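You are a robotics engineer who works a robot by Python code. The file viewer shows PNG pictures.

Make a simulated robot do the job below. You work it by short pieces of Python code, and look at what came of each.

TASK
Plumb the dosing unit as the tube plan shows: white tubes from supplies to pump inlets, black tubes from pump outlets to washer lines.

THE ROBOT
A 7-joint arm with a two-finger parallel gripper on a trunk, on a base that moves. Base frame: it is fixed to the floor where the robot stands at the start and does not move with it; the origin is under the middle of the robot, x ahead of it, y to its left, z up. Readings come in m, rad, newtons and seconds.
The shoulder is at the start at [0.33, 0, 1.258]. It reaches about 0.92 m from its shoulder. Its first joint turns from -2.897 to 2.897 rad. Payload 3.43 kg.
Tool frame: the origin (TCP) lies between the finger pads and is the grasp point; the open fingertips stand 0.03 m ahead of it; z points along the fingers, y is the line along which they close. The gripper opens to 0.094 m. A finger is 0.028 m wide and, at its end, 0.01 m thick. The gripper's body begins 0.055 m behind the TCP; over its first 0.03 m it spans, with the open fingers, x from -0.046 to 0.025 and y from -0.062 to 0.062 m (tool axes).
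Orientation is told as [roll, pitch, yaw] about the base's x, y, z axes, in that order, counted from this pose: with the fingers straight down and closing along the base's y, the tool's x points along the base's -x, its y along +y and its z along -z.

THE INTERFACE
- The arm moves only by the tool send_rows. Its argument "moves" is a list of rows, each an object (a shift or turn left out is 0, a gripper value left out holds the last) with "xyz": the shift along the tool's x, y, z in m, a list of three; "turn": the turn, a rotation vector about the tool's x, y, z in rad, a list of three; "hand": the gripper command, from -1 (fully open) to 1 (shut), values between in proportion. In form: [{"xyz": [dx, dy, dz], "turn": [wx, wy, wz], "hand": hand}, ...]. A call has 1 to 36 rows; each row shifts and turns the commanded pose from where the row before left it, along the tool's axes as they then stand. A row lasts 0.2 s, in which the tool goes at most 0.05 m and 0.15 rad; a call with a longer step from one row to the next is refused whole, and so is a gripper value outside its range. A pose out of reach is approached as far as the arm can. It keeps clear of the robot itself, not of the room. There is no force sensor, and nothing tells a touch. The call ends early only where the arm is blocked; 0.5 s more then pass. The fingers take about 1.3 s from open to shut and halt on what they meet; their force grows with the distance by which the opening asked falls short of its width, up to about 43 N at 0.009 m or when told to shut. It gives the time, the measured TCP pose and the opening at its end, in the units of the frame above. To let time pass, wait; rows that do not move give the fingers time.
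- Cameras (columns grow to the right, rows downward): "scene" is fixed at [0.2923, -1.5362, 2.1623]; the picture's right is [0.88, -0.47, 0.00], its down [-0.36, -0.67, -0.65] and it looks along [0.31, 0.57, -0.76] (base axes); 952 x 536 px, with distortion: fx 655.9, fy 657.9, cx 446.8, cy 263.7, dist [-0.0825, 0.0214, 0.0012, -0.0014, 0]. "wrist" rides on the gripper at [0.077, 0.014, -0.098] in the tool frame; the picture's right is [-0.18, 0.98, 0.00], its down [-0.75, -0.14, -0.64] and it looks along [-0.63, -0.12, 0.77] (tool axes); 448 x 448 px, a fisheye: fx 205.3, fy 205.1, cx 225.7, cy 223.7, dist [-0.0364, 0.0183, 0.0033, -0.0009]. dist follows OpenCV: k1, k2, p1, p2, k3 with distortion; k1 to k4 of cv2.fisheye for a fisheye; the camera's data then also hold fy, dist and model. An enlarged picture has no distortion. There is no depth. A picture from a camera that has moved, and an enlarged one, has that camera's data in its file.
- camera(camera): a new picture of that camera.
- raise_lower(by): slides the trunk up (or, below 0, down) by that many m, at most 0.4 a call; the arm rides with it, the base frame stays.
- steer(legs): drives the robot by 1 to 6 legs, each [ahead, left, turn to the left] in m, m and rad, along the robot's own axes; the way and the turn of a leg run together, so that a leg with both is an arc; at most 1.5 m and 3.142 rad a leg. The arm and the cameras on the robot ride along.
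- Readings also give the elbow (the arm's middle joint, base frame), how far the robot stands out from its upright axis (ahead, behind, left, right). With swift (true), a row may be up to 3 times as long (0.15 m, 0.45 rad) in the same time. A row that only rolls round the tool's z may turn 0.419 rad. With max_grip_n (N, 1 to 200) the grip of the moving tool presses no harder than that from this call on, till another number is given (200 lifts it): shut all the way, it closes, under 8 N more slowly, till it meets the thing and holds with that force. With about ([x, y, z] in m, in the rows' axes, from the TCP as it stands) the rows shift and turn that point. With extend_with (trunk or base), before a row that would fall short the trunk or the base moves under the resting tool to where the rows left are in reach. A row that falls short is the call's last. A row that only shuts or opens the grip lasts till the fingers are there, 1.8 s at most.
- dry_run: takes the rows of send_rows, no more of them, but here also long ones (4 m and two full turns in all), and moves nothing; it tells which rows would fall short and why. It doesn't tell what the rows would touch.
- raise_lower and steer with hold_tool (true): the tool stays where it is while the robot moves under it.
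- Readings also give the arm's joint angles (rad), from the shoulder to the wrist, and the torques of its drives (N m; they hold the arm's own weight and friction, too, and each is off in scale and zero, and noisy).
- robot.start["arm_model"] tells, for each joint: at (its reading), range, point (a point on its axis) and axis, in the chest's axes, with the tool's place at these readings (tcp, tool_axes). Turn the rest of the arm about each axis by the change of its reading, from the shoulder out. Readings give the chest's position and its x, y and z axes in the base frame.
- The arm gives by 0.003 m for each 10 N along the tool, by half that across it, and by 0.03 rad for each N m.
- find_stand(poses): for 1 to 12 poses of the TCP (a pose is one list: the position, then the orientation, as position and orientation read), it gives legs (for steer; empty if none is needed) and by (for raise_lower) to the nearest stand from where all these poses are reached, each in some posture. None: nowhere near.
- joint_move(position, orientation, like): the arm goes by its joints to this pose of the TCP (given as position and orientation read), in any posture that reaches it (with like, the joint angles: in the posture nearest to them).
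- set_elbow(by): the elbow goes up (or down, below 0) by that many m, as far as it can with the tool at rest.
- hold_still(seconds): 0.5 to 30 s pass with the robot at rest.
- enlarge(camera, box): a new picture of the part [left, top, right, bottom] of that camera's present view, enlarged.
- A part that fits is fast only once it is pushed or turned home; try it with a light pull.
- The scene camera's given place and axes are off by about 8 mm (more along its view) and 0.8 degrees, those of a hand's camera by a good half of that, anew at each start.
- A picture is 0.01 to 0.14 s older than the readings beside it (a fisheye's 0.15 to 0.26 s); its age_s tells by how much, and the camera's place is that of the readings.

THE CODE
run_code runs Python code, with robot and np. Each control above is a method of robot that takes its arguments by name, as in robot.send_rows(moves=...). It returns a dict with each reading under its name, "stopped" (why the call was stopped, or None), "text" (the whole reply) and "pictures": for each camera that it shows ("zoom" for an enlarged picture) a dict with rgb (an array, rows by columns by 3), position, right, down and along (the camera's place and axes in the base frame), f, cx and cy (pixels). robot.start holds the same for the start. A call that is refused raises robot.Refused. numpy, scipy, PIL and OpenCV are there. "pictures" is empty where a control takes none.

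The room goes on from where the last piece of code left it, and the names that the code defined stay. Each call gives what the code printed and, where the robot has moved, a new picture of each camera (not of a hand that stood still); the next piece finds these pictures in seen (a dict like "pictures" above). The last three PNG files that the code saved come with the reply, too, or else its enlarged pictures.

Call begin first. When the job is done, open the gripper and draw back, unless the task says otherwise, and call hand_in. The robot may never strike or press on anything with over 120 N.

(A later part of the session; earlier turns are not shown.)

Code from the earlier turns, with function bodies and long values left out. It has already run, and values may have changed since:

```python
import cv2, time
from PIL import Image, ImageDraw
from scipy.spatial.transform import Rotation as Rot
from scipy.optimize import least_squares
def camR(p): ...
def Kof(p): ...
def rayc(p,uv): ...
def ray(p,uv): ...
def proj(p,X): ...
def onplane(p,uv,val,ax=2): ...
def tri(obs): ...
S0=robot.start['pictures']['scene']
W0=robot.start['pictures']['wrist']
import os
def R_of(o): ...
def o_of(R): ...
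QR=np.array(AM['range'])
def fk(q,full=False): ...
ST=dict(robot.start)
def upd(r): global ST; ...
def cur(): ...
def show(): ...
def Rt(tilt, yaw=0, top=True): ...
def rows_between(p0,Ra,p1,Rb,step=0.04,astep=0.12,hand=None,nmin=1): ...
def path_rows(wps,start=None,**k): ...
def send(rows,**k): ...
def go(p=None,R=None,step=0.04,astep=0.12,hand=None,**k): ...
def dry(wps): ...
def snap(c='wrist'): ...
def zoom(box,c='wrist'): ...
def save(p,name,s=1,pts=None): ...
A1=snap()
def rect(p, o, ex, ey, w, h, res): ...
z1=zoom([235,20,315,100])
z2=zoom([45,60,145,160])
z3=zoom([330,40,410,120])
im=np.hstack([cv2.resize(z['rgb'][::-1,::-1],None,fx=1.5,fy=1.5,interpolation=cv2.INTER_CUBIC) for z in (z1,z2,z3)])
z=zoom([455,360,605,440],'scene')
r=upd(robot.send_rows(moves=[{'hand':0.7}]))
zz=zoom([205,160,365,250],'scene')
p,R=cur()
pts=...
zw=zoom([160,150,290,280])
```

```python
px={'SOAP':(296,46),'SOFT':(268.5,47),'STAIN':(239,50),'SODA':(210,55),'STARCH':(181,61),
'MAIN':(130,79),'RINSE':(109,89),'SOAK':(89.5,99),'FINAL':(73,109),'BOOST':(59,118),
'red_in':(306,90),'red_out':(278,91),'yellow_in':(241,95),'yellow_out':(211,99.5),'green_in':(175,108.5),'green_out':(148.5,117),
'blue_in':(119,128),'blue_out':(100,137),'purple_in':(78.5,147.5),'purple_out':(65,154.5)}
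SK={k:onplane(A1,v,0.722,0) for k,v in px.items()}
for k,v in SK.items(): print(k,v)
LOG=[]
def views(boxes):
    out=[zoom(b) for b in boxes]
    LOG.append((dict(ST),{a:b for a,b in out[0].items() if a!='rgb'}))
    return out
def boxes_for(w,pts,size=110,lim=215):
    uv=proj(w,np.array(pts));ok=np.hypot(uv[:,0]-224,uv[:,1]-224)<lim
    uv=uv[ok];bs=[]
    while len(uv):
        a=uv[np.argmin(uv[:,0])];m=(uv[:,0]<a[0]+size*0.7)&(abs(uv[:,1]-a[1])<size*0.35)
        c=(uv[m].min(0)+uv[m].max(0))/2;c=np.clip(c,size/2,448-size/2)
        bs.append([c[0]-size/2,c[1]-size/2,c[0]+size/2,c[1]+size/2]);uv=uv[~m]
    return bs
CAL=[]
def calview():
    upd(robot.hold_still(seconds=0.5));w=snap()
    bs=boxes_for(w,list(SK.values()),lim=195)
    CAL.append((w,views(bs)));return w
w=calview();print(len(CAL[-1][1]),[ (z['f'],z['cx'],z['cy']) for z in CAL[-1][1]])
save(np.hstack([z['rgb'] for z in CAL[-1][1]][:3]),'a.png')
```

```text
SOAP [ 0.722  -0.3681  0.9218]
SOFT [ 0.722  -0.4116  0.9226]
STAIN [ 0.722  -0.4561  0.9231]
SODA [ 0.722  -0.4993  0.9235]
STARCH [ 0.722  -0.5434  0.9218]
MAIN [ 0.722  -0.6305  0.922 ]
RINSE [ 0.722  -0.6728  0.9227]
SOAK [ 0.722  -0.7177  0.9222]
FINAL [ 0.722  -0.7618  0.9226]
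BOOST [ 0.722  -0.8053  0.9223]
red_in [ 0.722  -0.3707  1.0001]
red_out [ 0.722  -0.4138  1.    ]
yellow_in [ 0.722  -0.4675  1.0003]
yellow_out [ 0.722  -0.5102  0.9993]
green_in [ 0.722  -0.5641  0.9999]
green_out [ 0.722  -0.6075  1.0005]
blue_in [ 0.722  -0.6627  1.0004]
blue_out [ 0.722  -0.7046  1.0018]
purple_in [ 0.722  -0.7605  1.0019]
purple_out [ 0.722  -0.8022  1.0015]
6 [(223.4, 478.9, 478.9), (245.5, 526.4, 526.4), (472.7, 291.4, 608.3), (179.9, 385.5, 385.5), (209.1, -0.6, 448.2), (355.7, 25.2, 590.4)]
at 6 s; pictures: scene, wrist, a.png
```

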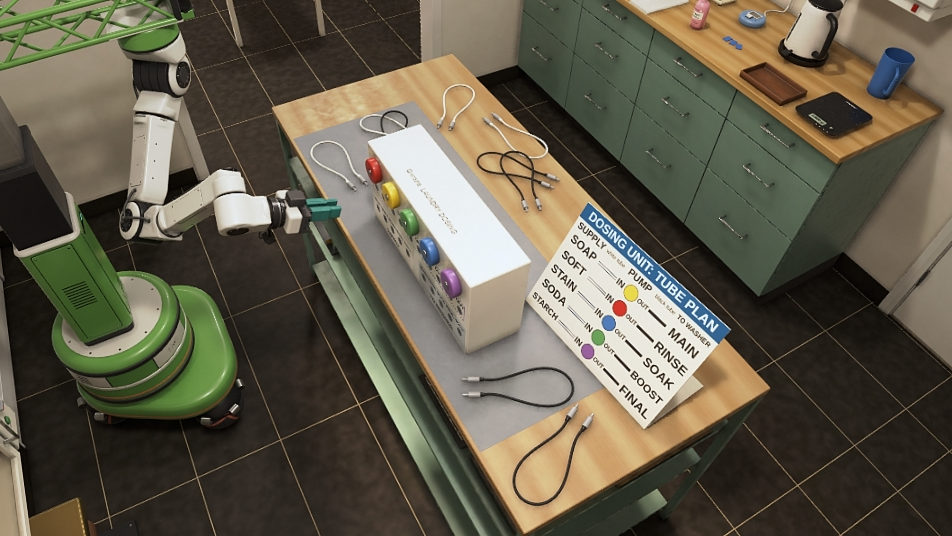

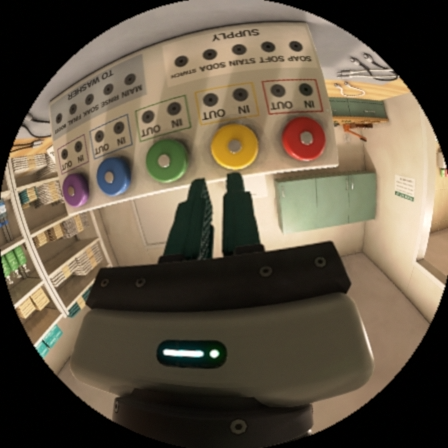

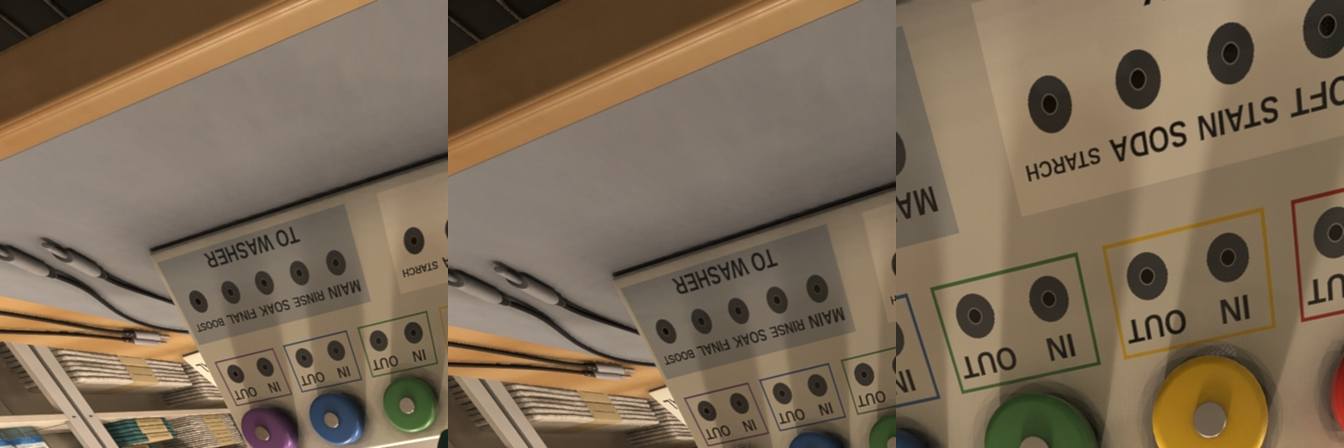

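```python
from scipy import ndimage as ndi
PN={'ex':np.array([0,-1.,0]),'ey':np.array([0,0,-1.])}
def gray(p):
    if '_g' not in p: p['_g']=p['rgb'].astype(np.float32).mean(2)
    return p['_g']
def samp(p,X):
    uv=proj(p,X.reshape(-1,3));g=gray(p)
    ok=(uv[:,0]>1)&(uv[:,1]>1)&(uv[:,0]<g.shape[1]-2)&(uv[:,1]<g.shape[0]-2)&(((X.reshape(-1,3)-p['position'])@camR(p)[:,2])>0)
    v=ndi.map_coordinates(g,[uv[:,1],uv[:,0]],order=1,mode='nearest');v[~ok]=np.nan
    return v.reshape(X.shape[:-1])
def ring(p,c,search=0.008,r0=0.011,mincov=0.6):
    ex,ey=PN['ex'],PN['ey'];res=0.0004;n=int((search+r0+0.004)/res)
    u,v=np.meshgrid(np.arange(-n,n+1)*res,np.arange(-n,n+1)*res)
    g=samp(p,c+u[...,None]*ex+v[...,None]*ey)
    if np.isnan(g[np.hypot(u,v)<r0]).mean()>0.3: return None
    g=np.log(np.where(np.isnan(g),np.nanmedian(g),g)+5).astype(np.float32)
    m=int((r0+0.0035)/res);a,b=np.meshgrid(np.arange(-m,m+1)*res,np.arange(-m,m+1)*res)
    T=(np.hypot(a,b)>r0).astype(np.float32)
    sc=cv2.matchTemplate(g,T,cv2.TM_CCOEFF_NORMED);j,i=np.unravel_index(np.argmax(sc),sc.shape)
    cc=np.array([(i+m-n)*res,(j+m-n)*res])
    th=np.linspace(0,2*np.pi,72,endpoint=False);D=np.c_[np.cos(th),np.sin(th)];rr=np.arange(r0-0.003,r0+0.003,0.0001);rad=r0
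    for it in range(2):
        P=cc+D[:,None,:]*rr[None,:,None]
        s=samp(p,c+P[...,:1]*ex+P[...,1:]*ey);pts=[]
        for k in range(72):
            q=s[k]
            if np.isnan(q).any(): continue
            lo=np.median(q[:12]);hi=np.median(q[-12:])
            if hi<lo*1.3+3: continue
            t=(lo+hi)/2;idx=np.where((q[:-1]<t)&(q[1:]>=t))[0]
            if len(idx)==0: continue
            i=idx[0];pts.append(cc+D[k]*(rr[i]+0.0001*(t-q[i])/(q[i+1]-q[i])))
        if len(pts)<72*mincov: return None
        pts=np.array(pts)
        f=least_squares(lambda x:(np.linalg.norm(pts-x[:2],axis=1)-x[2])*1e3,[*cc,rad],loss='cauchy',f_scale=0.15,x_scale=1e-3)
        cc=f.x[:2];rad=f.x[2]
    inl=(abs(f.fun)<0.45).sum()/72
    if inl<mincov or abs(rad-r0)>0.0012: return None
    X=c+cc[0]*ex+cc[1]*ey
    return dict(X=X,uv=proj(p,X),r=rad,inl=inl,rms=np.median(abs(f.fun)))
def best_rings(zs,SKd=None,**k):
    out={}
    for n,c in (SKd or SK).items():
        for z in sorted(zs,key=lambda z:-z['f']):
            d=ring(z,c,**k)
            if d is not None: d['z']=z;out[n]=d;break
    return out
o=best_rings(CAL[0][1])
for n,d in o.items(): print(n,d['X'],round(d['r'],5),round(d['inl'],2),round(d['rms'],3))
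```

```text
SOAP [ 0.722  -0.3669  0.92  ] 0.0106 1.0 0.033
SOFT [ 0.722  -0.4105  0.9201] 0.01061 1.0 0.022
STAIN [ 0.722  -0.4541  0.9202] 0.01065 1.0 0.031
SODA [ 0.722  -0.4978  0.9202] 0.01065 1.0 0.023
STARCH [ 0.722  -0.5416  0.9202] 0.01066 1.0 0.024
MAIN [ 0.722  -0.6294  0.9201] 0.01064 1.0 0.029
RINSE [ 0.722  -0.6733  0.9201] 0.01062 1.0 0.03
SOAK [ 0.722  -0.7172  0.9201] 0.01065 1.0 0.033
FINAL [ 0.722  -0.7613  0.9202] 0.01065 1.0 0.039
BOOST [ 0.722  -0.8053  0.9202] 0.01063 1.0 0.032
red_in [ 0.722  -0.3694  0.9975] 0.01068 1.0 0.042
red_out [ 0.722  -0.4121  0.9975] 0.0107 1.0 0.057
yellow_in [ 0.722  -0.4665  0.9977] 0.01073 1.0 0.045
yellow_out [ 0.722  -0.5093  0.9978] 0.01072 1.0 0.054
green_in [ 0.722  -0.5639  0.9979] 0.01074 1.0 0.05
green_out [ 0.722  -0.6068  0.998 ] 0.01074 1.0 0.046
blue_in [ 0.722  -0.6617  0.9978] 0.0107 1.0 0.063
blue_out [ 0.722  -0.7047  0.9979] 0.01064 1.0 0.05
purple_in [ 0.722  -0.7596  0.998 ] 0.01071 1.0 0.065
purple_out [ 0.722  -0.8026  0.998 ] 0.01066 1.0 0.063
at 6 s; pictures: none, as the robot has not moved
```

```python
def boxes_for(w,pts,size=80,lim=205):
    c=(np.array(pts)-w['position'])@camR(w);ok=(c[:,2]>0)&(abs(c[:,:2]).max(1)<2.0*c[:,2])
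    uv=proj(w,np.array(pts));ok&=(uv[:,1]<270-0.18*(uv[:,0]-150))
    uv=uv[ok];bs=[]
    while len(uv):
        a=uv[np.argmin(uv[:,0])];m=(uv[:,0]<a[0]+size*0.7)&(abs(uv[:,1]-a[1])<size*0.35)
        c=(uv[m].min(0)+uv[m].max(0))/2;c=np.clip(c,size/2,448-size/2)
        bs.append([c[0]-size/2,c[1]-size/2,c[0]+size/2,c[1]+size/2]);uv=uv[~m]
    return bs
def calview():
    upd(robot.hold_still(seconds=0.5));w=snap()
    CAL.append((w,views(boxes_for(w,list(SK.values())))));return w
SK={n:d['X'] for n,d in o.items()}
rad=np.radians
def roll(R,a): return R@Rot.from_rotvec([0,0,a]).as_matrix()
robot.send_rows(moves=[{'hand':-1}])
for p,R in [([0.58,-0.40,1.08],Rt(rad(80),rad(-20),False)),([0.56,-0.60,1.15],Rt(rad(65),rad(-15),False)),([0.58,-0.55,1.05],roll(Rt(rad(75),rad(-25),False),rad(45))),
            ([0.55,-0.52,1.08],roll(Rt(rad(70),rad(0),False),rad(90))),([0.55,-0.50,1.08],roll(Rt(rad(60),rad(0),False),rad(135))),([0.55,-0.48,1.05],Rt(rad(55),0,True))]:
    t=dry([(p,R)])
    if 'every row' not in t: print(t);break
    go(p,R);calview();show();print(len(CAL[-1][1]))
save(snap(),'a.png')
```

```text
t 9.4 p [0.5807, -0.4006, 1.0817] o [-0.008, -1.405, -0.335] open 0.0936 
 q [2.545, 0.323, -1.421, 2.442, 0.944, -1.08, -0.29] elbow [0.2484, -0.103, 0.9089] base [-0.0007, -0.0024, -0.004] chest [0.3308, 0.001, 1.2578]
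8
t 11.6 p [0.5599, -0.5967, 1.1511] o [0.003, -1.133, -0.269] open 0.0936 
 q [2.1, 1.049, -1.023, 1.789, 1.443, -1.072, -0.326] elbow [0.189, -0.3032, 1.0884] base [-0.0007, -0.0024, -0.004] chest [0.3308, 0.0008, 1.2585]
9
OFF [-0.0012  0.0035  0.0054] time_s: 13.7
position: [0.5812, -0.5535, 1.0446]
orientation: [1.21, -0.748, -1.752]
opening: 0.0936
joint angles: [2.15, 0.588, -1.082, 1.965, 1.033, -0.911, 0.449]
joint torques: [-0.63, 15.97, 5.53, 7.19, -0.39, 0.93, 0.02]
elbow: [0.2362, -0.2014, 0.9601]
joints allow a turn about the tool's z o
t 14.2 p [0.5813, -0.5535, 1.0447] o [1.208, -0.748, -1.749] open 0.0936 
 q [2.149, 0.59, -1.082, 1.965, 1.035, -0.913, 0.447] elbow [0.2362, -0.2014, 0.9601] base [-0.0007, -0.0024, -0.004] chest [0.3308, 0.0009, 1.2584]
7
t 16.5 p [0.5485, -0.5204, 1.0789] o [1.221, -0.002, -1.576] open 0.0936 
 q [2.157, 0.773, -0.942, 1.876, 1.599, -1.265, 0.909] elbow [0.2025, -0.2463, 1.0091] base [-0.0007, -0.0024, -0.004] chest [0.3303, 0.0003, 1.259]
5
t 18.8 p [0.5526, -0.5001, 1.0811] o [0.88, 0.66, -2.037] open 0.0936 
 q [2.168, 0.833, -1.004, 1.972, 1.501, -1.353, 1.85] elbow [0.1932, -0.2558, 1.0222] base [-0.0007, -0.0024, -0.004] chest [0.33, 0.0009, 1.2571]
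7
t 21.1 p [0.547, -0.4804, 1.0496] o [0.002, 0.963, -3.138] open 0.0936 
 q [2.197, 0.764, -1.047, 2.035, 1.407, -1.422, 2.649] elbow [0.1975, -0.2386, 1.0002] base [-0.0007, -0.0024, -0.004] chest [0.33, 0.0009, 1.2565]
8
at 21 s; pictures: scene, wrist, a.png
```

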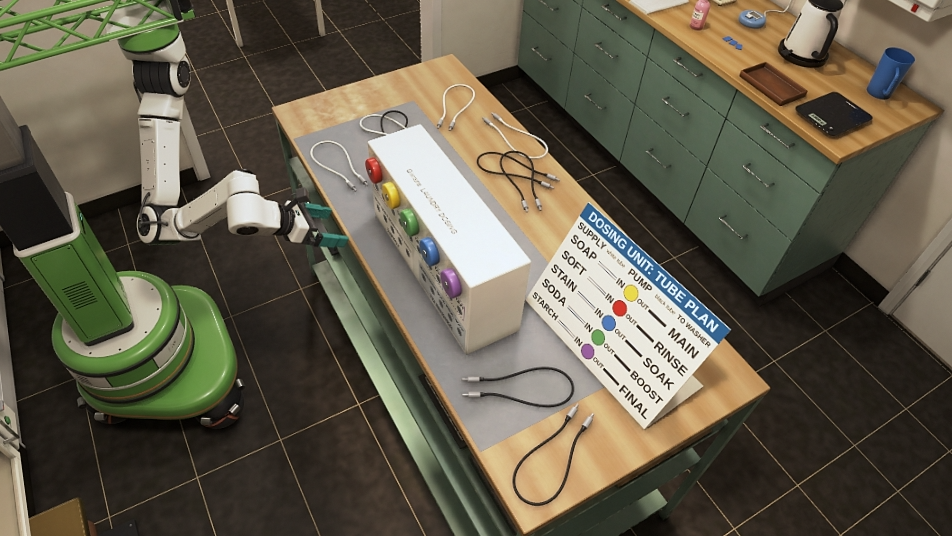

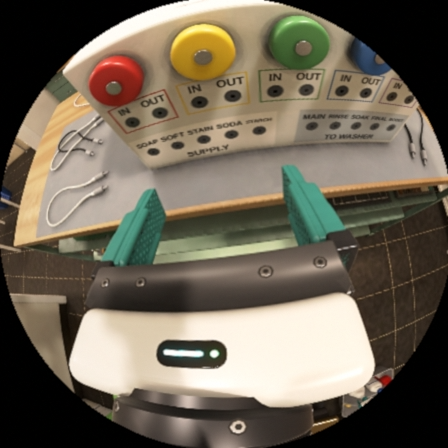

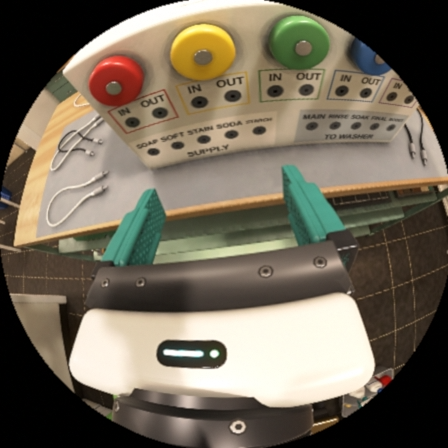

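```python
ts=np.array([R_of(s['orientation']).T@(w['position']-np.array(s['position'])) for s,w in LOG]);print(ts,ts.mean(0))
CR=Rot.from_matrix([R_of(s['orientation']).T@camR(w) for s,w in LOG]).mean().as_matrix();print(CR)
CT=np.array([0.077,0.014,-0.098])
def tool_of(w):
    w=w.get('raw',w);R=camR(w)@CR.T;return np.array(w['position'])-R@CT,R
def cur():
    return tool_of(snap())
for p,R in [([0.62,-0.42,0.97],Rt(rad(60),0,True)),([0.62,-0.60,0.97],Rt(rad(60),rad(-15),True)),([0.60,-0.55,0.98],Rt(rad(80),rad(-10),True)),([0.55,-0.36,1.05],Rt(rad(60),rad(-30),True))]:
    t=dry([(p,R)])
    if 'every row' not in t: print(t);break
    go(p,R);calview();show();pp,RR=cur();print('err',pp-p,Rot.from_matrix(RR@R.T).as_rotvec())
OBS=[]
for i,(w,zs) in enumerate(CAL):
    o=best_rings(zs,search=0.012)
    for n,d in o.items(): OBS.append((i,n,d['z'],d['uv'],d['inl']))
    print(i,len(o),np.mean([d['X']-SK[n] for n,d in o.items()],0))
```

```text
[[ 0.0776  0.0147 -0.0963]
 [ 0.0767  0.0136 -0.0974]
 [ 0.0776  0.0135 -0.0969]
 [ 0.0766  0.0144 -0.0966]
 [ 0.0756  0.0149 -0.0962]
 [ 0.0747  0.0151 -0.098 ]
 [ 0.0776  0.0141 -0.0972]] [ 0.0766  0.0143 -0.0969]
[[-0.1839 -0.7538 -0.6309]
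 [ 0.9829 -0.1414 -0.1176]
 [-0.0006 -0.6418  0.7669]]
t 22.9 p [0.62, -0.4223, 0.9724] o [0.008, 1.047, -3.135] open 0.0936 
 q [2.194, 0.497, -1.206, 2.087, 1.169, -1.306, 2.588] elbow [0.2503, -0.1725, 0.9387] base [-0.0007, -0.0024, -0.004] chest [0.33, 0.0009, 1.257]
err [ 0.0001 -0.0038  0.0017] [-0.0036  0.0003  0.0017]
t 24.8 p [0.6199, -0.5967, 0.9698] o [0.007, 1.043, 2.883] open 0.0936 
 q [1.929, 0.773, -1.028, 1.588, 1.194, -1.023, 2.606] elbow [0.2636, -0.2654, 1.0059] base [-0.0007, -0.0024, -0.004] chest [0.33, 0.0008, 1.2568]
err [-0.0005  0.0041  0.0004] [ 0.0005  0.0038 -0.0017]
t 26.5 p [0.5993, -0.5501, 0.9799] o [-0.015, 1.401, 2.952] open 0.0936 
 q [2.065, 0.578, -0.956, 1.691, 1.522, -0.972, 2.246] elbow [0.2535, -0.2057, 0.9583] base [-0.0007, -0.0024, -0.004] chest [0.33, 0.0009, 1.2568]
err [-0.0004  0.0003 -0.0016] [ 0.0028 -0.0048 -0.0008]
t 32.2 p [0.5513, -0.3616, 1.0513] o [0.006, 1.047, 2.621] open 0.0936 
 q [0.014, 0.588, 1.335, 2.56, 0.271, -2.011, 2.353] elbow [0.5424, -0.0393, 0.9541] base [-0.0007, -0.0024, -0.004] chest [0.3301, 0.001, 1.2569]
err [ 0.0008 -0.0027 -0.    ] [-0.0026  0.001  -0.0029]
0 20 [ 0. -0.  0.]
1 20 [ 0.      0.0008 -0.0006]
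2 19 [ 0.     -0.0028  0.0014]
3 15 [ 0.     -0.0008 -0.004 ]
4 18 [ 0.      0.0026 -0.0056]
5 14 [ 0.      0.006  -0.0043]
6 20 [0.     0.0107 0.0006]
7 16 [0.     0.0115 0.0008]
8 20 [0.     0.0064 0.0031]
9 19 [ 0.      0.009  -0.0004]
10 17 [0.     0.0128 0.0026]
at 32 s; pictures: scene, wrist, 170_zoom.png, 171_zoom.png, 172_zoom.png
```

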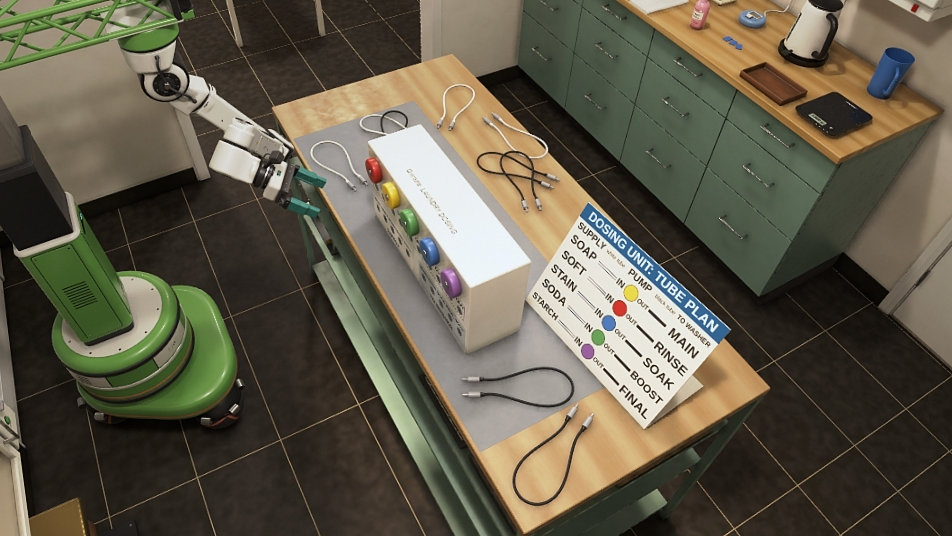

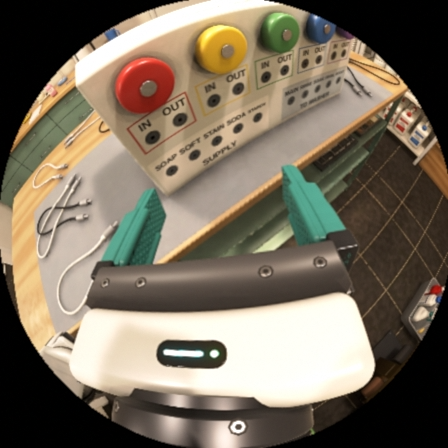

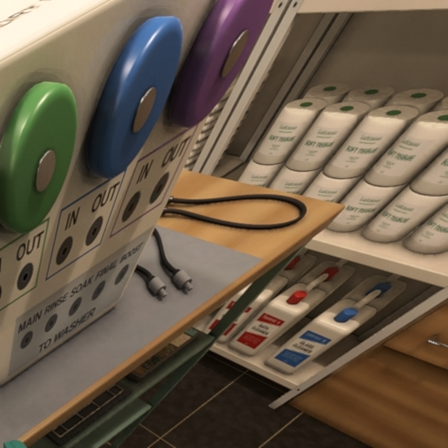

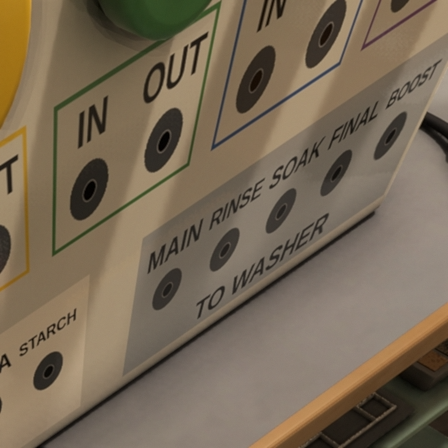

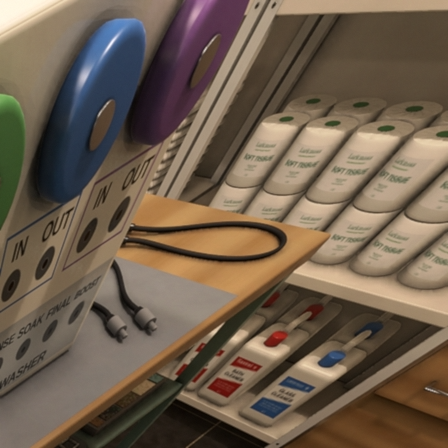

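```python
names=list(SK)
DC=np.array([rayc(z,uv)[0] for i,n,z,uv,_ in OBS]);II=np.array([o[0] for o in OBS]);NI=np.array([names.index(o[1]) for o in OBS])
CP=np.array([zs[0]['position'] for w,zs in CAL]);CRs=np.array([camR(zs[0]) for w,zs in CAL]);nv=len(CAL)
def res(x,sp,sr):
    dt,dr=x[:3],Rot.from_rotvec(x[3:6]).as_matrix();X=x[6:66].reshape(20,3);e=x[66:].reshape(nv,6)
    Rv=Rot.from_rotvec(e[:,3:]).as_matrix()@CRs;P=CP+e[:,:3]+Rv@dt;Rv=Rv@dr
    v=np.einsum('nji,nj->ni',Rv[II],X[NI]-P[II]);v/=np.linalg.norm(v,axis=1)[:,None]
    return np.r_[((v-DC)/0.0002).ravel(),(e[:,:3]/sp).ravel(),(e[:,3:]/sr).ravel()]
x0=np.r_[np.zeros(6),np.array([SK[n] for n in names]).ravel(),np.zeros(6*nv)]
f=least_squares(res,x0,args=(0.0005,0.001),x_scale=1e-3,loss='soft_l1',f_scale=2)
print(f.x[:6]);print('ang res',np.std(f.fun[:3*len(OBS)])*0.0002*1.22)
print(f.x[66:].reshape(nv,6)*1e3)
X=f.x[6:66].reshape(20,3)
for n,a in zip(names,X): print(n,a)
C=np.linalg.inv(f.jac.T@f.jac);print(np.sqrt(np.diag(C))[:9]*1e3)
```

```text
[ 0.0044  0.0012 -0.0011  0.0074  0.0014  0.0004]
ang res 0.0001209321676298497
[[ 0.011  -1.0999  0.7566  1.1937 -0.5711  0.4267]
 [ 0.0846  0.0055  0.3005  0.8538 -0.6515 -0.6389]
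 [-0.1131  0.4767 -0.1875 -0.0553  0.3341 -0.5315]
 [-0.6376  0.2411 -0.3446  0.1903 -0.0579  1.1261]
 [ 0.6274  0.1447 -0.1147 -0.4386  0.3146 -0.6262]
 [ 0.1772  0.8818  0.4059  0.7202  0.389   0.0571]
 [-0.0658 -0.5984 -0.2733 -2.1108 -0.1576  0.0898]
 [ 0.1683  0.0029  0.2655  0.8606 -0.0127 -0.8033]
 [-0.4432  0.0056 -0.6423 -1.3594  0.484   0.7294]
 [-0.0715 -0.5422  0.3349 -0.8969 -0.7386  0.0479]
 [ 0.2308  0.2545 -0.4539  0.4763  0.0721  0.6165]]
SOAP [ 0.726  -0.3599  0.917 ]
SOFT [ 0.7259 -0.4045  0.917 ]
STAIN [ 0.7259 -0.4491  0.9171]
SODA [ 0.7259 -0.4938  0.9171]
STARCH [ 0.7259 -0.5384  0.9171]
MAIN [ 0.726  -0.6278  0.917 ]
RINSE [ 0.726  -0.6725  0.9171]
SOAK [ 0.7259 -0.7172  0.9171]
FINAL [ 0.7259 -0.7619  0.9172]
BOOST [ 0.726  -0.8066  0.9171]
red_in [ 0.726  -0.3628  0.9963]
red_out [ 0.7259 -0.4064  0.9964]
yellow_in [ 0.7259 -0.462   0.9965]
yellow_out [ 0.7259 -0.5056  0.9965]
green_in [ 0.7259 -0.5612  0.9965]
green_out [ 0.7259 -0.6048  0.9965]
blue_in [ 0.7259 -0.6605  0.9965]
blue_out [ 0.726  -0.7043  0.9965]
purple_in [ 0.7261 -0.76    0.9966]
purple_out [ 0.7261 -0.8037  0.9966]
[0.193  0.5899 0.66   0.3855 0.9676 1.0314 0.756  0.3858 0.4634]
at 32 s; pictures: none, as the robot has not moved
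```

```python
WDT=f.x[:3].copy();WDR=Rot.from_rotvec(f.x[3:6]).as_matrix()
yc=-0.5832;SK={}
for i,n in enumerate(['SOAP','SOFT','STAIN','SODA','STARCH',None,'MAIN','RINSE','SOAK','FINAL','BOOST']):
    if n: SK[n]=np.array([0.726,yc+0.04467*(5-i),0.9171])
for i,n in enumerate(['red','yellow','green','blue','purple']):
    SK[n+'_in']=np.array([0.726,yc+0.0993*(2-i)+0.0218,0.9965]);SK[n+'_out']=np.array([0.726,yc+0.0993*(2-i)-0.0218,0.9965])
print(np.abs(np.array([SK[n] for n in names])-X).max(0))
def setpose(p,P,R):
    q=dict(p);q['raw']=p.get('raw',{a:b for a,b in p.items() if a not in('rgb','_g')});q['position']=np.array(P);q['right'],q['down'],q['along']=R.T;return q
SCP=np.array(S0['position']);SCR=camR(S0)
def fixc(p,c):
    if c=='wrist': R=camR(p);return setpose(p,p['position']+R@WDT,R@WDR)
    return setpose(p,SCP,SCR)
def snap(c='wrist'): return fixc(robot.camera(camera=c)['pictures'][c],c)
def zoom(box,c='wrist'): return fixc(robot.enlarge(camera=c,box=[int(round(b)) for b in box])['pictures']['zoom'],c)
zs=[zoom(b,'scene') for b in ([320,170,478,259],[340,210,498,299],[370,260,528,349])]
save(zs[1],'a.png',1,proj(zs[1],list(SK.values())))
def ikstep(q,p,R,iters=30,W=None):
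    q=np.array(q,float)
    for it in range(iters):
        pf,Rf,pts,axs=fk(q,True);e=np.r_[p-pf,Rot.from_matrix(R@Rf.T).as_rotvec()]
        if np.abs(e).max()<1e-5: break
        J=np.r_[np.cross(axs,pf-pts).T,axs.T];free=np.ones(7,bool)
        for _ in range(3):
            Jf=J*free;dq=Jf.T@np.linalg.solve(Jf@Jf.T+1e-5*np.eye(6),e)
            m=np.abs(dq).max();dq*=min(1,0.3/m) if m>0 else 1
            bad=((q+dq<QR[:,0])|(q+dq>QR[:,1]))&free
            if not bad.any(): break
            free&=~bad
        q=np.clip(q+dq,QR[:,0],QR[:,1])
    return q,np.abs(e).max()
def track(q,wps,chest,step=0.02,astep=0.06):
    p,R=fk(q);out=[np.array(q)];worst=0
    for p1,R1 in wps:
        p1=np.array(p1)-chest;w=Rot.from_matrix(R.T@R1).as_rotvec();n=int(max(1,np.ceil(np.linalg.norm(p1-p)/step),np.ceil(np.linalg.norm(w)/astep)))
        for i in range(1,n+1):
            q,e=ikstep(q,p+(p1-p)*i/n,R@Rot.from_rotvec(w*i/n).as_matrix());out.append(q);worst=max(worst,e)
        p,R=p1,R1
    return np.array(out),worst
prev=robot.start
for s,w in LOG:
    qs,e=track(prev['joint angles'],[(s['position'],R_of(s['orientation']))],np.array(s['chest position']))
    print(qs[-1],np.array(s['joint angles']),round(e,5));prev=s
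```

```text
[0.0001 0.0002 0.0002]
[ 2.2395  0.8778 -1.0302  1.9894  1.6587 -1.1935 -0.536 ] [ 2.251  0.894 -1.052  1.993  1.669 -1.171 -0.534] 0.0
[ 2.5458  0.3186 -1.4156  2.4377  0.9538 -1.084  -0.302 ] [ 2.545  0.323 -1.421  2.442  0.944 -1.08  -0.29 ] 1e-05
[ 2.1061  1.0562 -1.0335  1.789   1.4479 -1.0603 -0.3239] [ 2.1    1.049 -1.023  1.789  1.443 -1.072 -0.326] 1e-05
[ 2.1482  0.5888 -1.0779  1.9619  1.0395 -0.9139  0.442 ] [ 2.149  0.59  -1.082  1.965  1.035 -0.913  0.447] 0.0
[ 2.163   0.7732 -0.9478  1.8747  1.6012 -1.2649  0.9062] [ 2.157  0.773 -0.942  1.876  1.599 -1.265  0.909] 0.0
[ 2.1621  0.8306 -0.9992  1.9673  1.4988 -1.3552  1.8496] [ 2.168  0.833 -1.004  1.972  1.501 -1.353  1.85 ] 0.0
[ 2.1977  0.7689 -1.0493  2.03    1.4102 -1.4195  2.6482] [ 2.197  0.764 -1.047  2.035  1.407 -1.422  2.649] 0.0
[ 2.1976  0.5039 -1.2123  2.0868  1.1716 -1.2998  2.5918] [ 2.194  0.497 -1.206  2.087  1.169 -1.306  2.588] 0.0
[ 1.9203  0.7721 -1.0192  1.5831  1.1906 -1.0259  2.6025] [ 1.929  0.773 -1.028  1.588  1.194 -1.023  2.606] 0.0
[ 2.058   0.5776 -0.9485  1.6873  1.5211 -0.9776  2.2442] [ 2.065  0.578 -0.956  1.691  1.522 -0.972  2.246] 0.0
[ 0.0205  0.5572  1.3117  2.5606  0.287  -1.997   2.3884] [ 0.014  0.588  1.335  2.56   0.271 -2.011  2.353] 1e-05
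at 32 s; pictures: a.png
```

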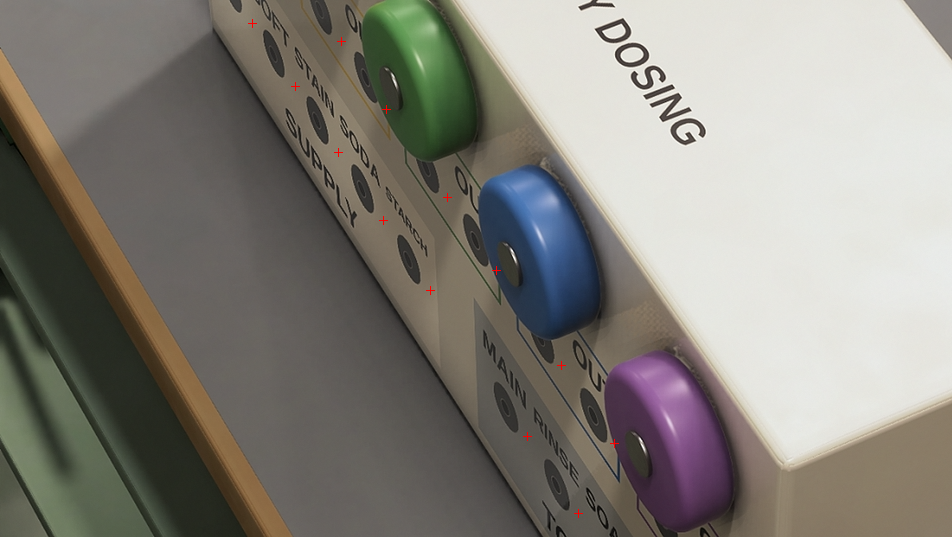

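```python
d0=ray(zs[1],(408,259));d1=SK['STARCH']-SCP;d1/=np.linalg.norm(d1)
SCR=Rot.from_rotvec(np.cross(d0,d1)).as_matrix()@SCR
SOBS=[]
for z in zs:
    z2=setpose(z,SCP,SCR)
    for n,c in SK.items():
        d=ring(z2,c,search=0.005,r0=0.0108,mincov=0.7)
        if d: SOBS.append((c,rayc(z2,d['uv'])[0],0.00005));print(n,d['X']-c,round(d['inl'],2))
def fit_scene():
    global SCP,SCR
    P0=np.array(S0['position']);Rr=camR(S0)
    def res(x):
        P=P0+x[:3];R=Rr@Rot.from_rotvec(x[3:]).as_matrix();o=[]
        for c,d,s in SOBS:
            v=R.T@(c-P);o+=list((v/np.linalg.norm(v)-d)/s)
        return np.r_[o,x[:3]/0.008,x[3:]/0.01]
    f=least_squares(res,np.zeros(6),x_scale=1e-3,loss='soft_l1')
    SCP=P0+f.x[:3];SCR=Rr@Rot.from_rotvec(f.x[3:]).as_matrix();print(f.x,np.std(f.fun[:-6]),np.sqrt(np.diag(np.linalg.inv(f.jac.T@f.jac))))
fit_scene()
z2=setpose(zs[1],SCP,SCR);save(z2,'a.png',1,proj(z2,list(SK.values())))
```

```text
SOAP [ 0.     -0.0011  0.0027] 1.0
SOFT [ 0.     -0.0008  0.0021] 0.99
STAIN [ 0.     -0.0006  0.0016] 1.0
SODA [ 0.     -0.0003  0.001 ] 1.0
STARCH [ 0.     -0.0001  0.0004] 1.0
red_in [ 0.     -0.002   0.0032] 0.74
green_out [ 0.     -0.0007  0.0003] 0.79
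SOFT [ 0.     -0.001   0.0022] 0.99
STAIN [ 0.     -0.0008  0.0016] 1.0
SODA [ 0.     -0.0006  0.001 ] 1.0
STARCH [ 0.     -0.0004  0.0005] 1.0
MAIN [ 0.     -0.0001 -0.0007] 1.0
RINSE [ 0.     -0.0001 -0.0013] 1.0
green_out [ 0.     -0.0009  0.0003] 0.79
blue_out [ 0.     -0.0006 -0.0009] 1.0
MAIN [ 0.      0.     -0.0006] 1.0
RINSE [ 0.      0.0001 -0.0012] 1.0
SOAK [ 0.      0.0002 -0.0018] 1.0
FINAL [ 0.      0.0003 -0.0023] 1.0
BOOST [ 0.      0.0003 -0.0028] 1.0
blue_out [ 0.     -0.0005 -0.0008] 1.0
purple_out [ 0.     -0.0003 -0.002 ] 1.0
[ 0.0011  0.0073  0.0003 -0.011   0.007  -0.005 ] 0.6234553673140826 [0.0008 0.0004 0.001  0.0005 0.0005 0.0004]
at 32 s; pictures: a.png
```

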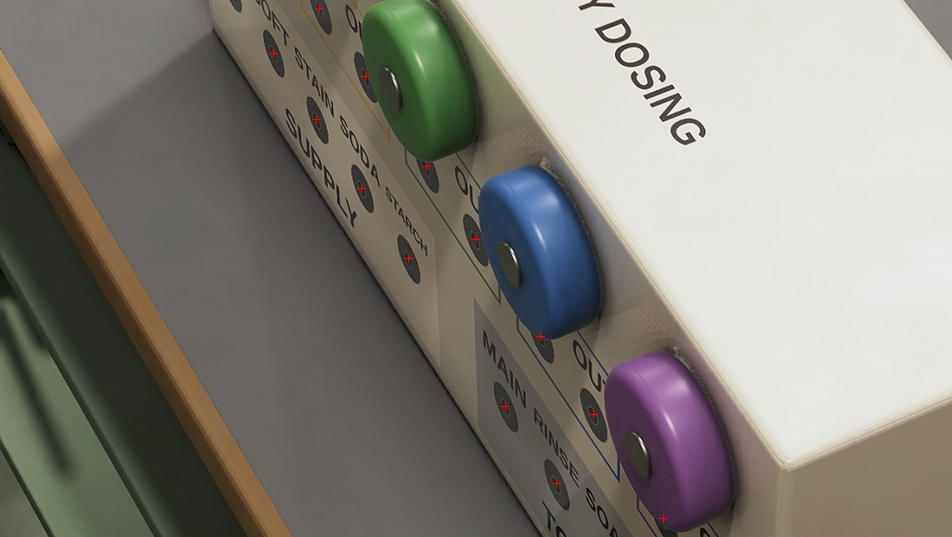

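```python
w=snap()
P1=onplane(snap('scene'),(353,187),0.877)
uv=proj(w,P1);zw=zoom([uv[0]-30,uv[1]-30,uv[0]+30,uv[1]+30])
zs_=zoom([310,150,400,201],'scene')
save(zw,'a.png',2);save(zs_,'b.png',1)
def topmap(z=0.875,x0=0.55,x1=1.35,y0=-1.3,y1=0.35,res=0.001,pics=None,name='m.png',grid=0.1):
    img=None
    for p in pics:
        a=rect(p,[x1,y1,z],[0,-1,0],[-1,0,0],y1-y0,x1-x0,res)
        if img is None: img=a
        else:
            m=cv2.erode((a.sum(2)>0).astype(np.uint8),np.ones((5,5)))>0;img[m]=a[m]
    im=Image.fromarray(img);d=ImageDraw.Draw(im)
    for y in np.arange(np.ceil(y0/grid),y1/grid)*grid:
        d.text(((y1-y)/res+2,2),'%.2f'%y,fill=(255,0,0))
        for x in np.arange(np.ceil(x0/grid),x1/grid)*grid:
            u,v=(y1-y)/res,(x1-x)/res;d.line([u-3,v,u+3,v],fill=(255,0,0));d.line([u,v-3,u,v+3],fill=(255,0,0))
    for x in np.arange(np.ceil(x0/grid),x1/grid)*grid: d.text((2,(x1-x)/res),'%.2f'%x,fill=(255,0,0))
    im.save(name);return im
pics=[snap('scene')]+[zoom(b,'scene') for b in ([260,40,620,243],[420,330,780,533])]
topmap(pics=pics,res=0.0011)
```

```text
at 32 s; pictures: a.png, b.png, m.png
```

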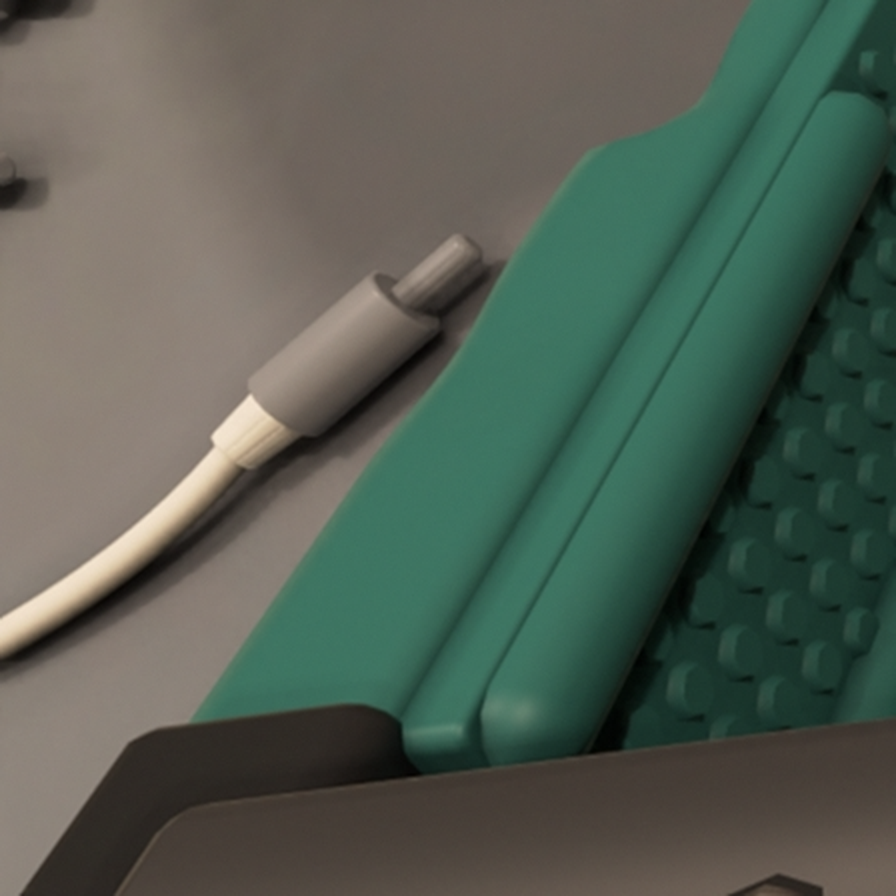

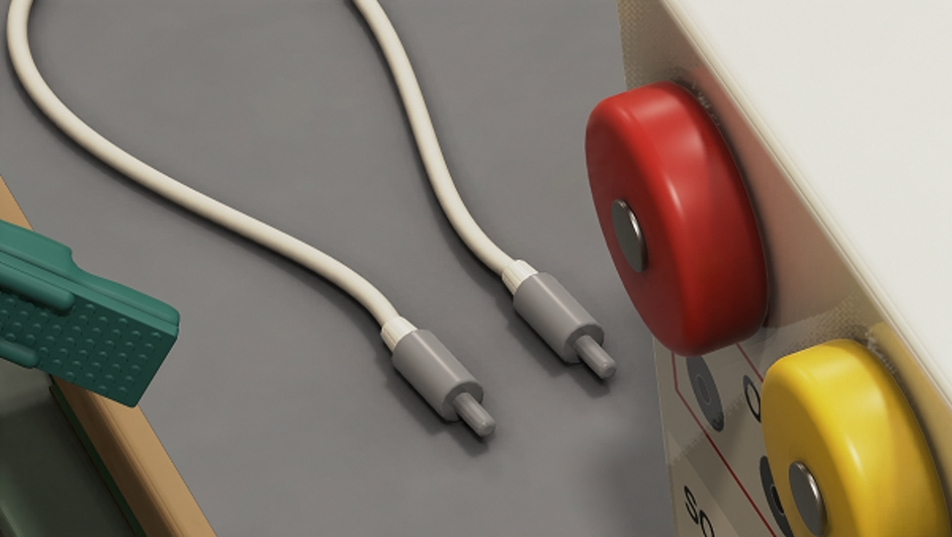

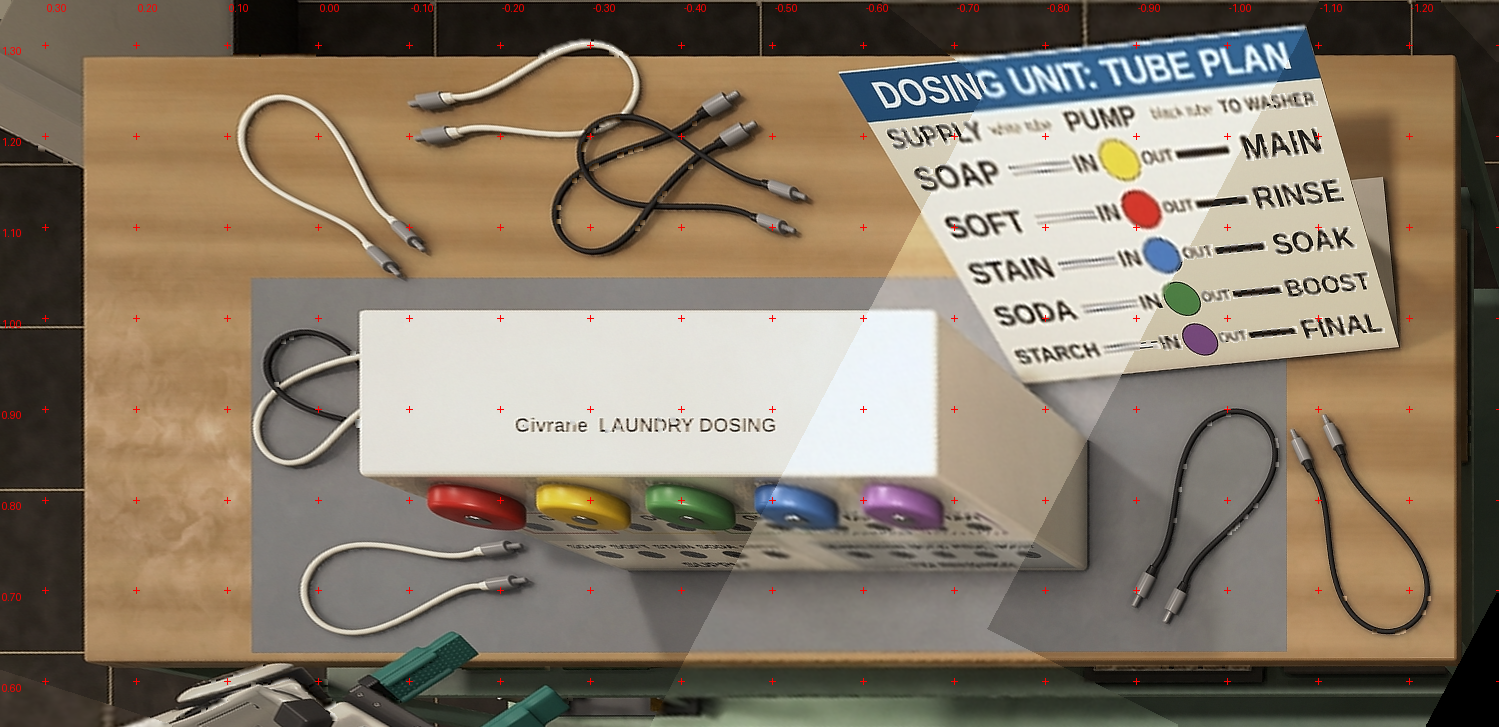

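```python
F,e1=tri([(zw,(203,149.5)),(zs_,(463,400))]);T,e2=tri([(zw,(235,124)),(zs_,(486,427))]);print(F,T,e1,e2,np.linalg.norm(T-F))
PL=dict(Ls=0.014,rs=0.0035,Lb=0.027,rb=0.0075)
def basis(a):
    a=np.array(a,float);a/=np.linalg.norm(a);u=np.cross(a,[0,0,1.]) if abs(a[2])<0.9 else np.cross(a,[1.,0,0]);u/=np.linalg.norm(u);return a,u,np.cross(u,a)
def plug_lines(p,F,a,PL=PL):
    a,u,v=basis(a);th=np.linspace(0,2*np.pi,40);L=[]
    circ=lambda s,r:F+a*s+r*(np.cos(th)[:,None]*u+np.sin(th)[:,None]*v)
    for s0,s1,r in ((0,PL['Ls'],PL['rs']),(-PL['Lb'],0,PL['rb'])):
        L+=[circ(s0,r),circ(s1,r)]
        c=p['position']-F;c=c-a*(c@a);dd=np.linalg.norm(c);c/=dd;n=np.cross(a,c);k=r/dd
        for sg in (1,-1):
            o=r*(k*c+sg*np.sqrt(1-k*k)*n);L.append(np.linspace(F+a*s0+o,F+a*s1+o,6))
    return [proj(p,l) for l in L]
def overlay(p,plugs,center=None,half=0.035,size=600,pts=None):
    # virtual close-up of picture p round a 3D point, with plug outlines
    c=np.array(center if center is not None else plugs[0][0]-0.005*np.array(plugs[0][1]));al=c-p['position'];D=np.linalg.norm(al);al/=D
    rt=np.array(p['right'])-al*(al@p['right']);rt/=np.linalg.norm(rt);dn=np.cross(al,rt)
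    V=dict(position=p['position'],right=rt,down=dn,along=al,f=D*size/2/half,cx=size/2-.5,cy=size/2-.5)
    o=c-(rt+dn)*half*(1-1/size)
    img=rect(p,o,rt,dn,2*half*(1+1e-6),2*half*(1+1e-6),2*half/size);V['rgb']=img.copy()
    for F,a in plugs:
        for l in plug_lines(V,np.array(F),a): cv2.polylines(img,[np.round(l*16).astype(np.int32)],False,(255,40,40),1,cv2.LINE_AA,4)
    if pts is not None:
        for uv in proj(V,np.array(pts).reshape(-1,3)): cv2.drawMarker(img,tuple(int(round(t)) for t in uv),(0,255,255),cv2.MARKER_CROSS,9,1)
    return img,V
a=T-F;a[2]=0;a/=np.linalg.norm(a)
save(np.hstack([overlay(zw,[(F,a)],half=0.03,size=700)[0],overlay(zs_,[(F,a)],half=0.03,size=700)[0]]),'a.png')
```

```text
[ 0.7107 -0.2296  0.9022] [ 0.7131 -0.2399  0.9001] [0.0109, 0.0109] [0.0112, 0.0112] 0.010699367433782832
at 32 s; pictures: a.png
```

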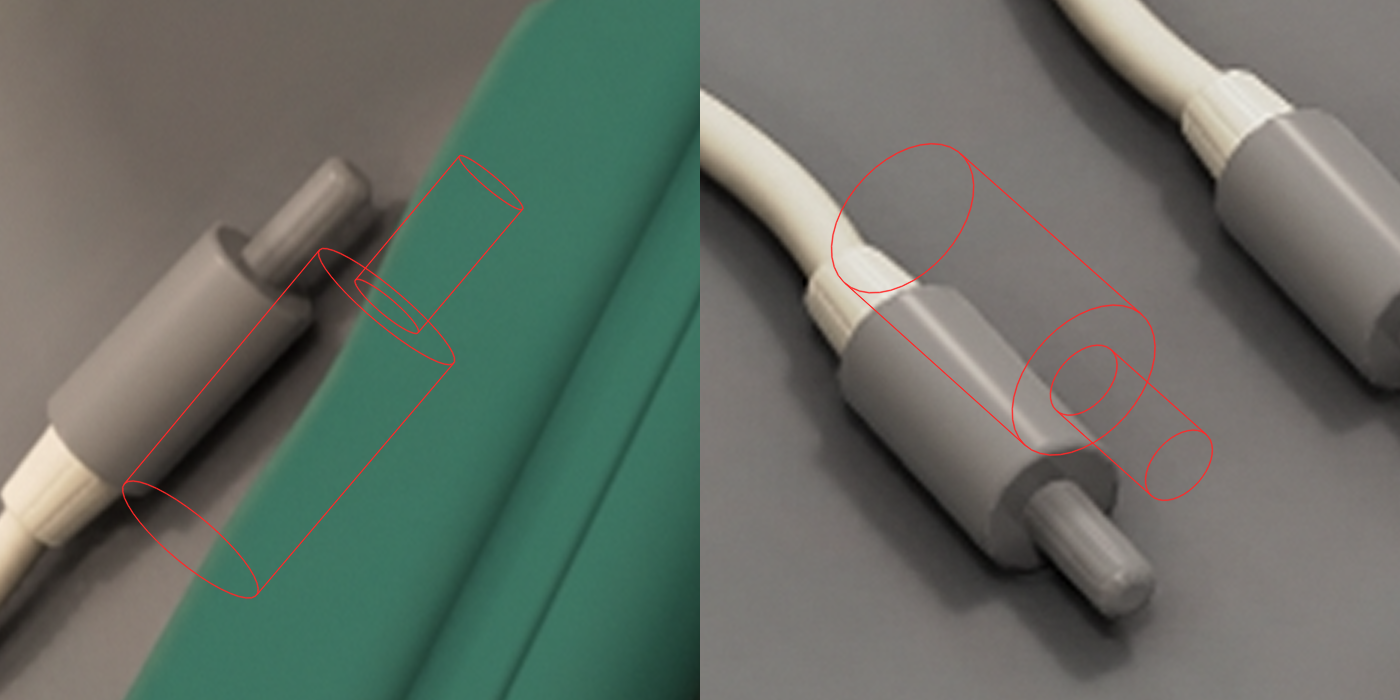

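```python
F,e1=tri([(zw,(203,149.5)),(zs_,(585,343))]);T,e2=tri([(zw,(235,124)),(zs_,(606,368))]);print(F,T,e1,e2,np.linalg.norm(T-F))
a=T-F;a[2]=0;a/=np.linalg.norm(a)
save(np.hstack([overlay(zw,[(F,a)],half=0.03,size=700)[0],overlay(zs_,[(F,a)],half=0.03,size=700)[0]]),'a.png')
```

```text
[ 0.7524 -0.2022  0.8672] [ 0.7528 -0.2156  0.8684] [0.0002, 0.0002] [0.0005, 0.0005] 0.013431331681916911
at 32 s; pictures: a.png
```

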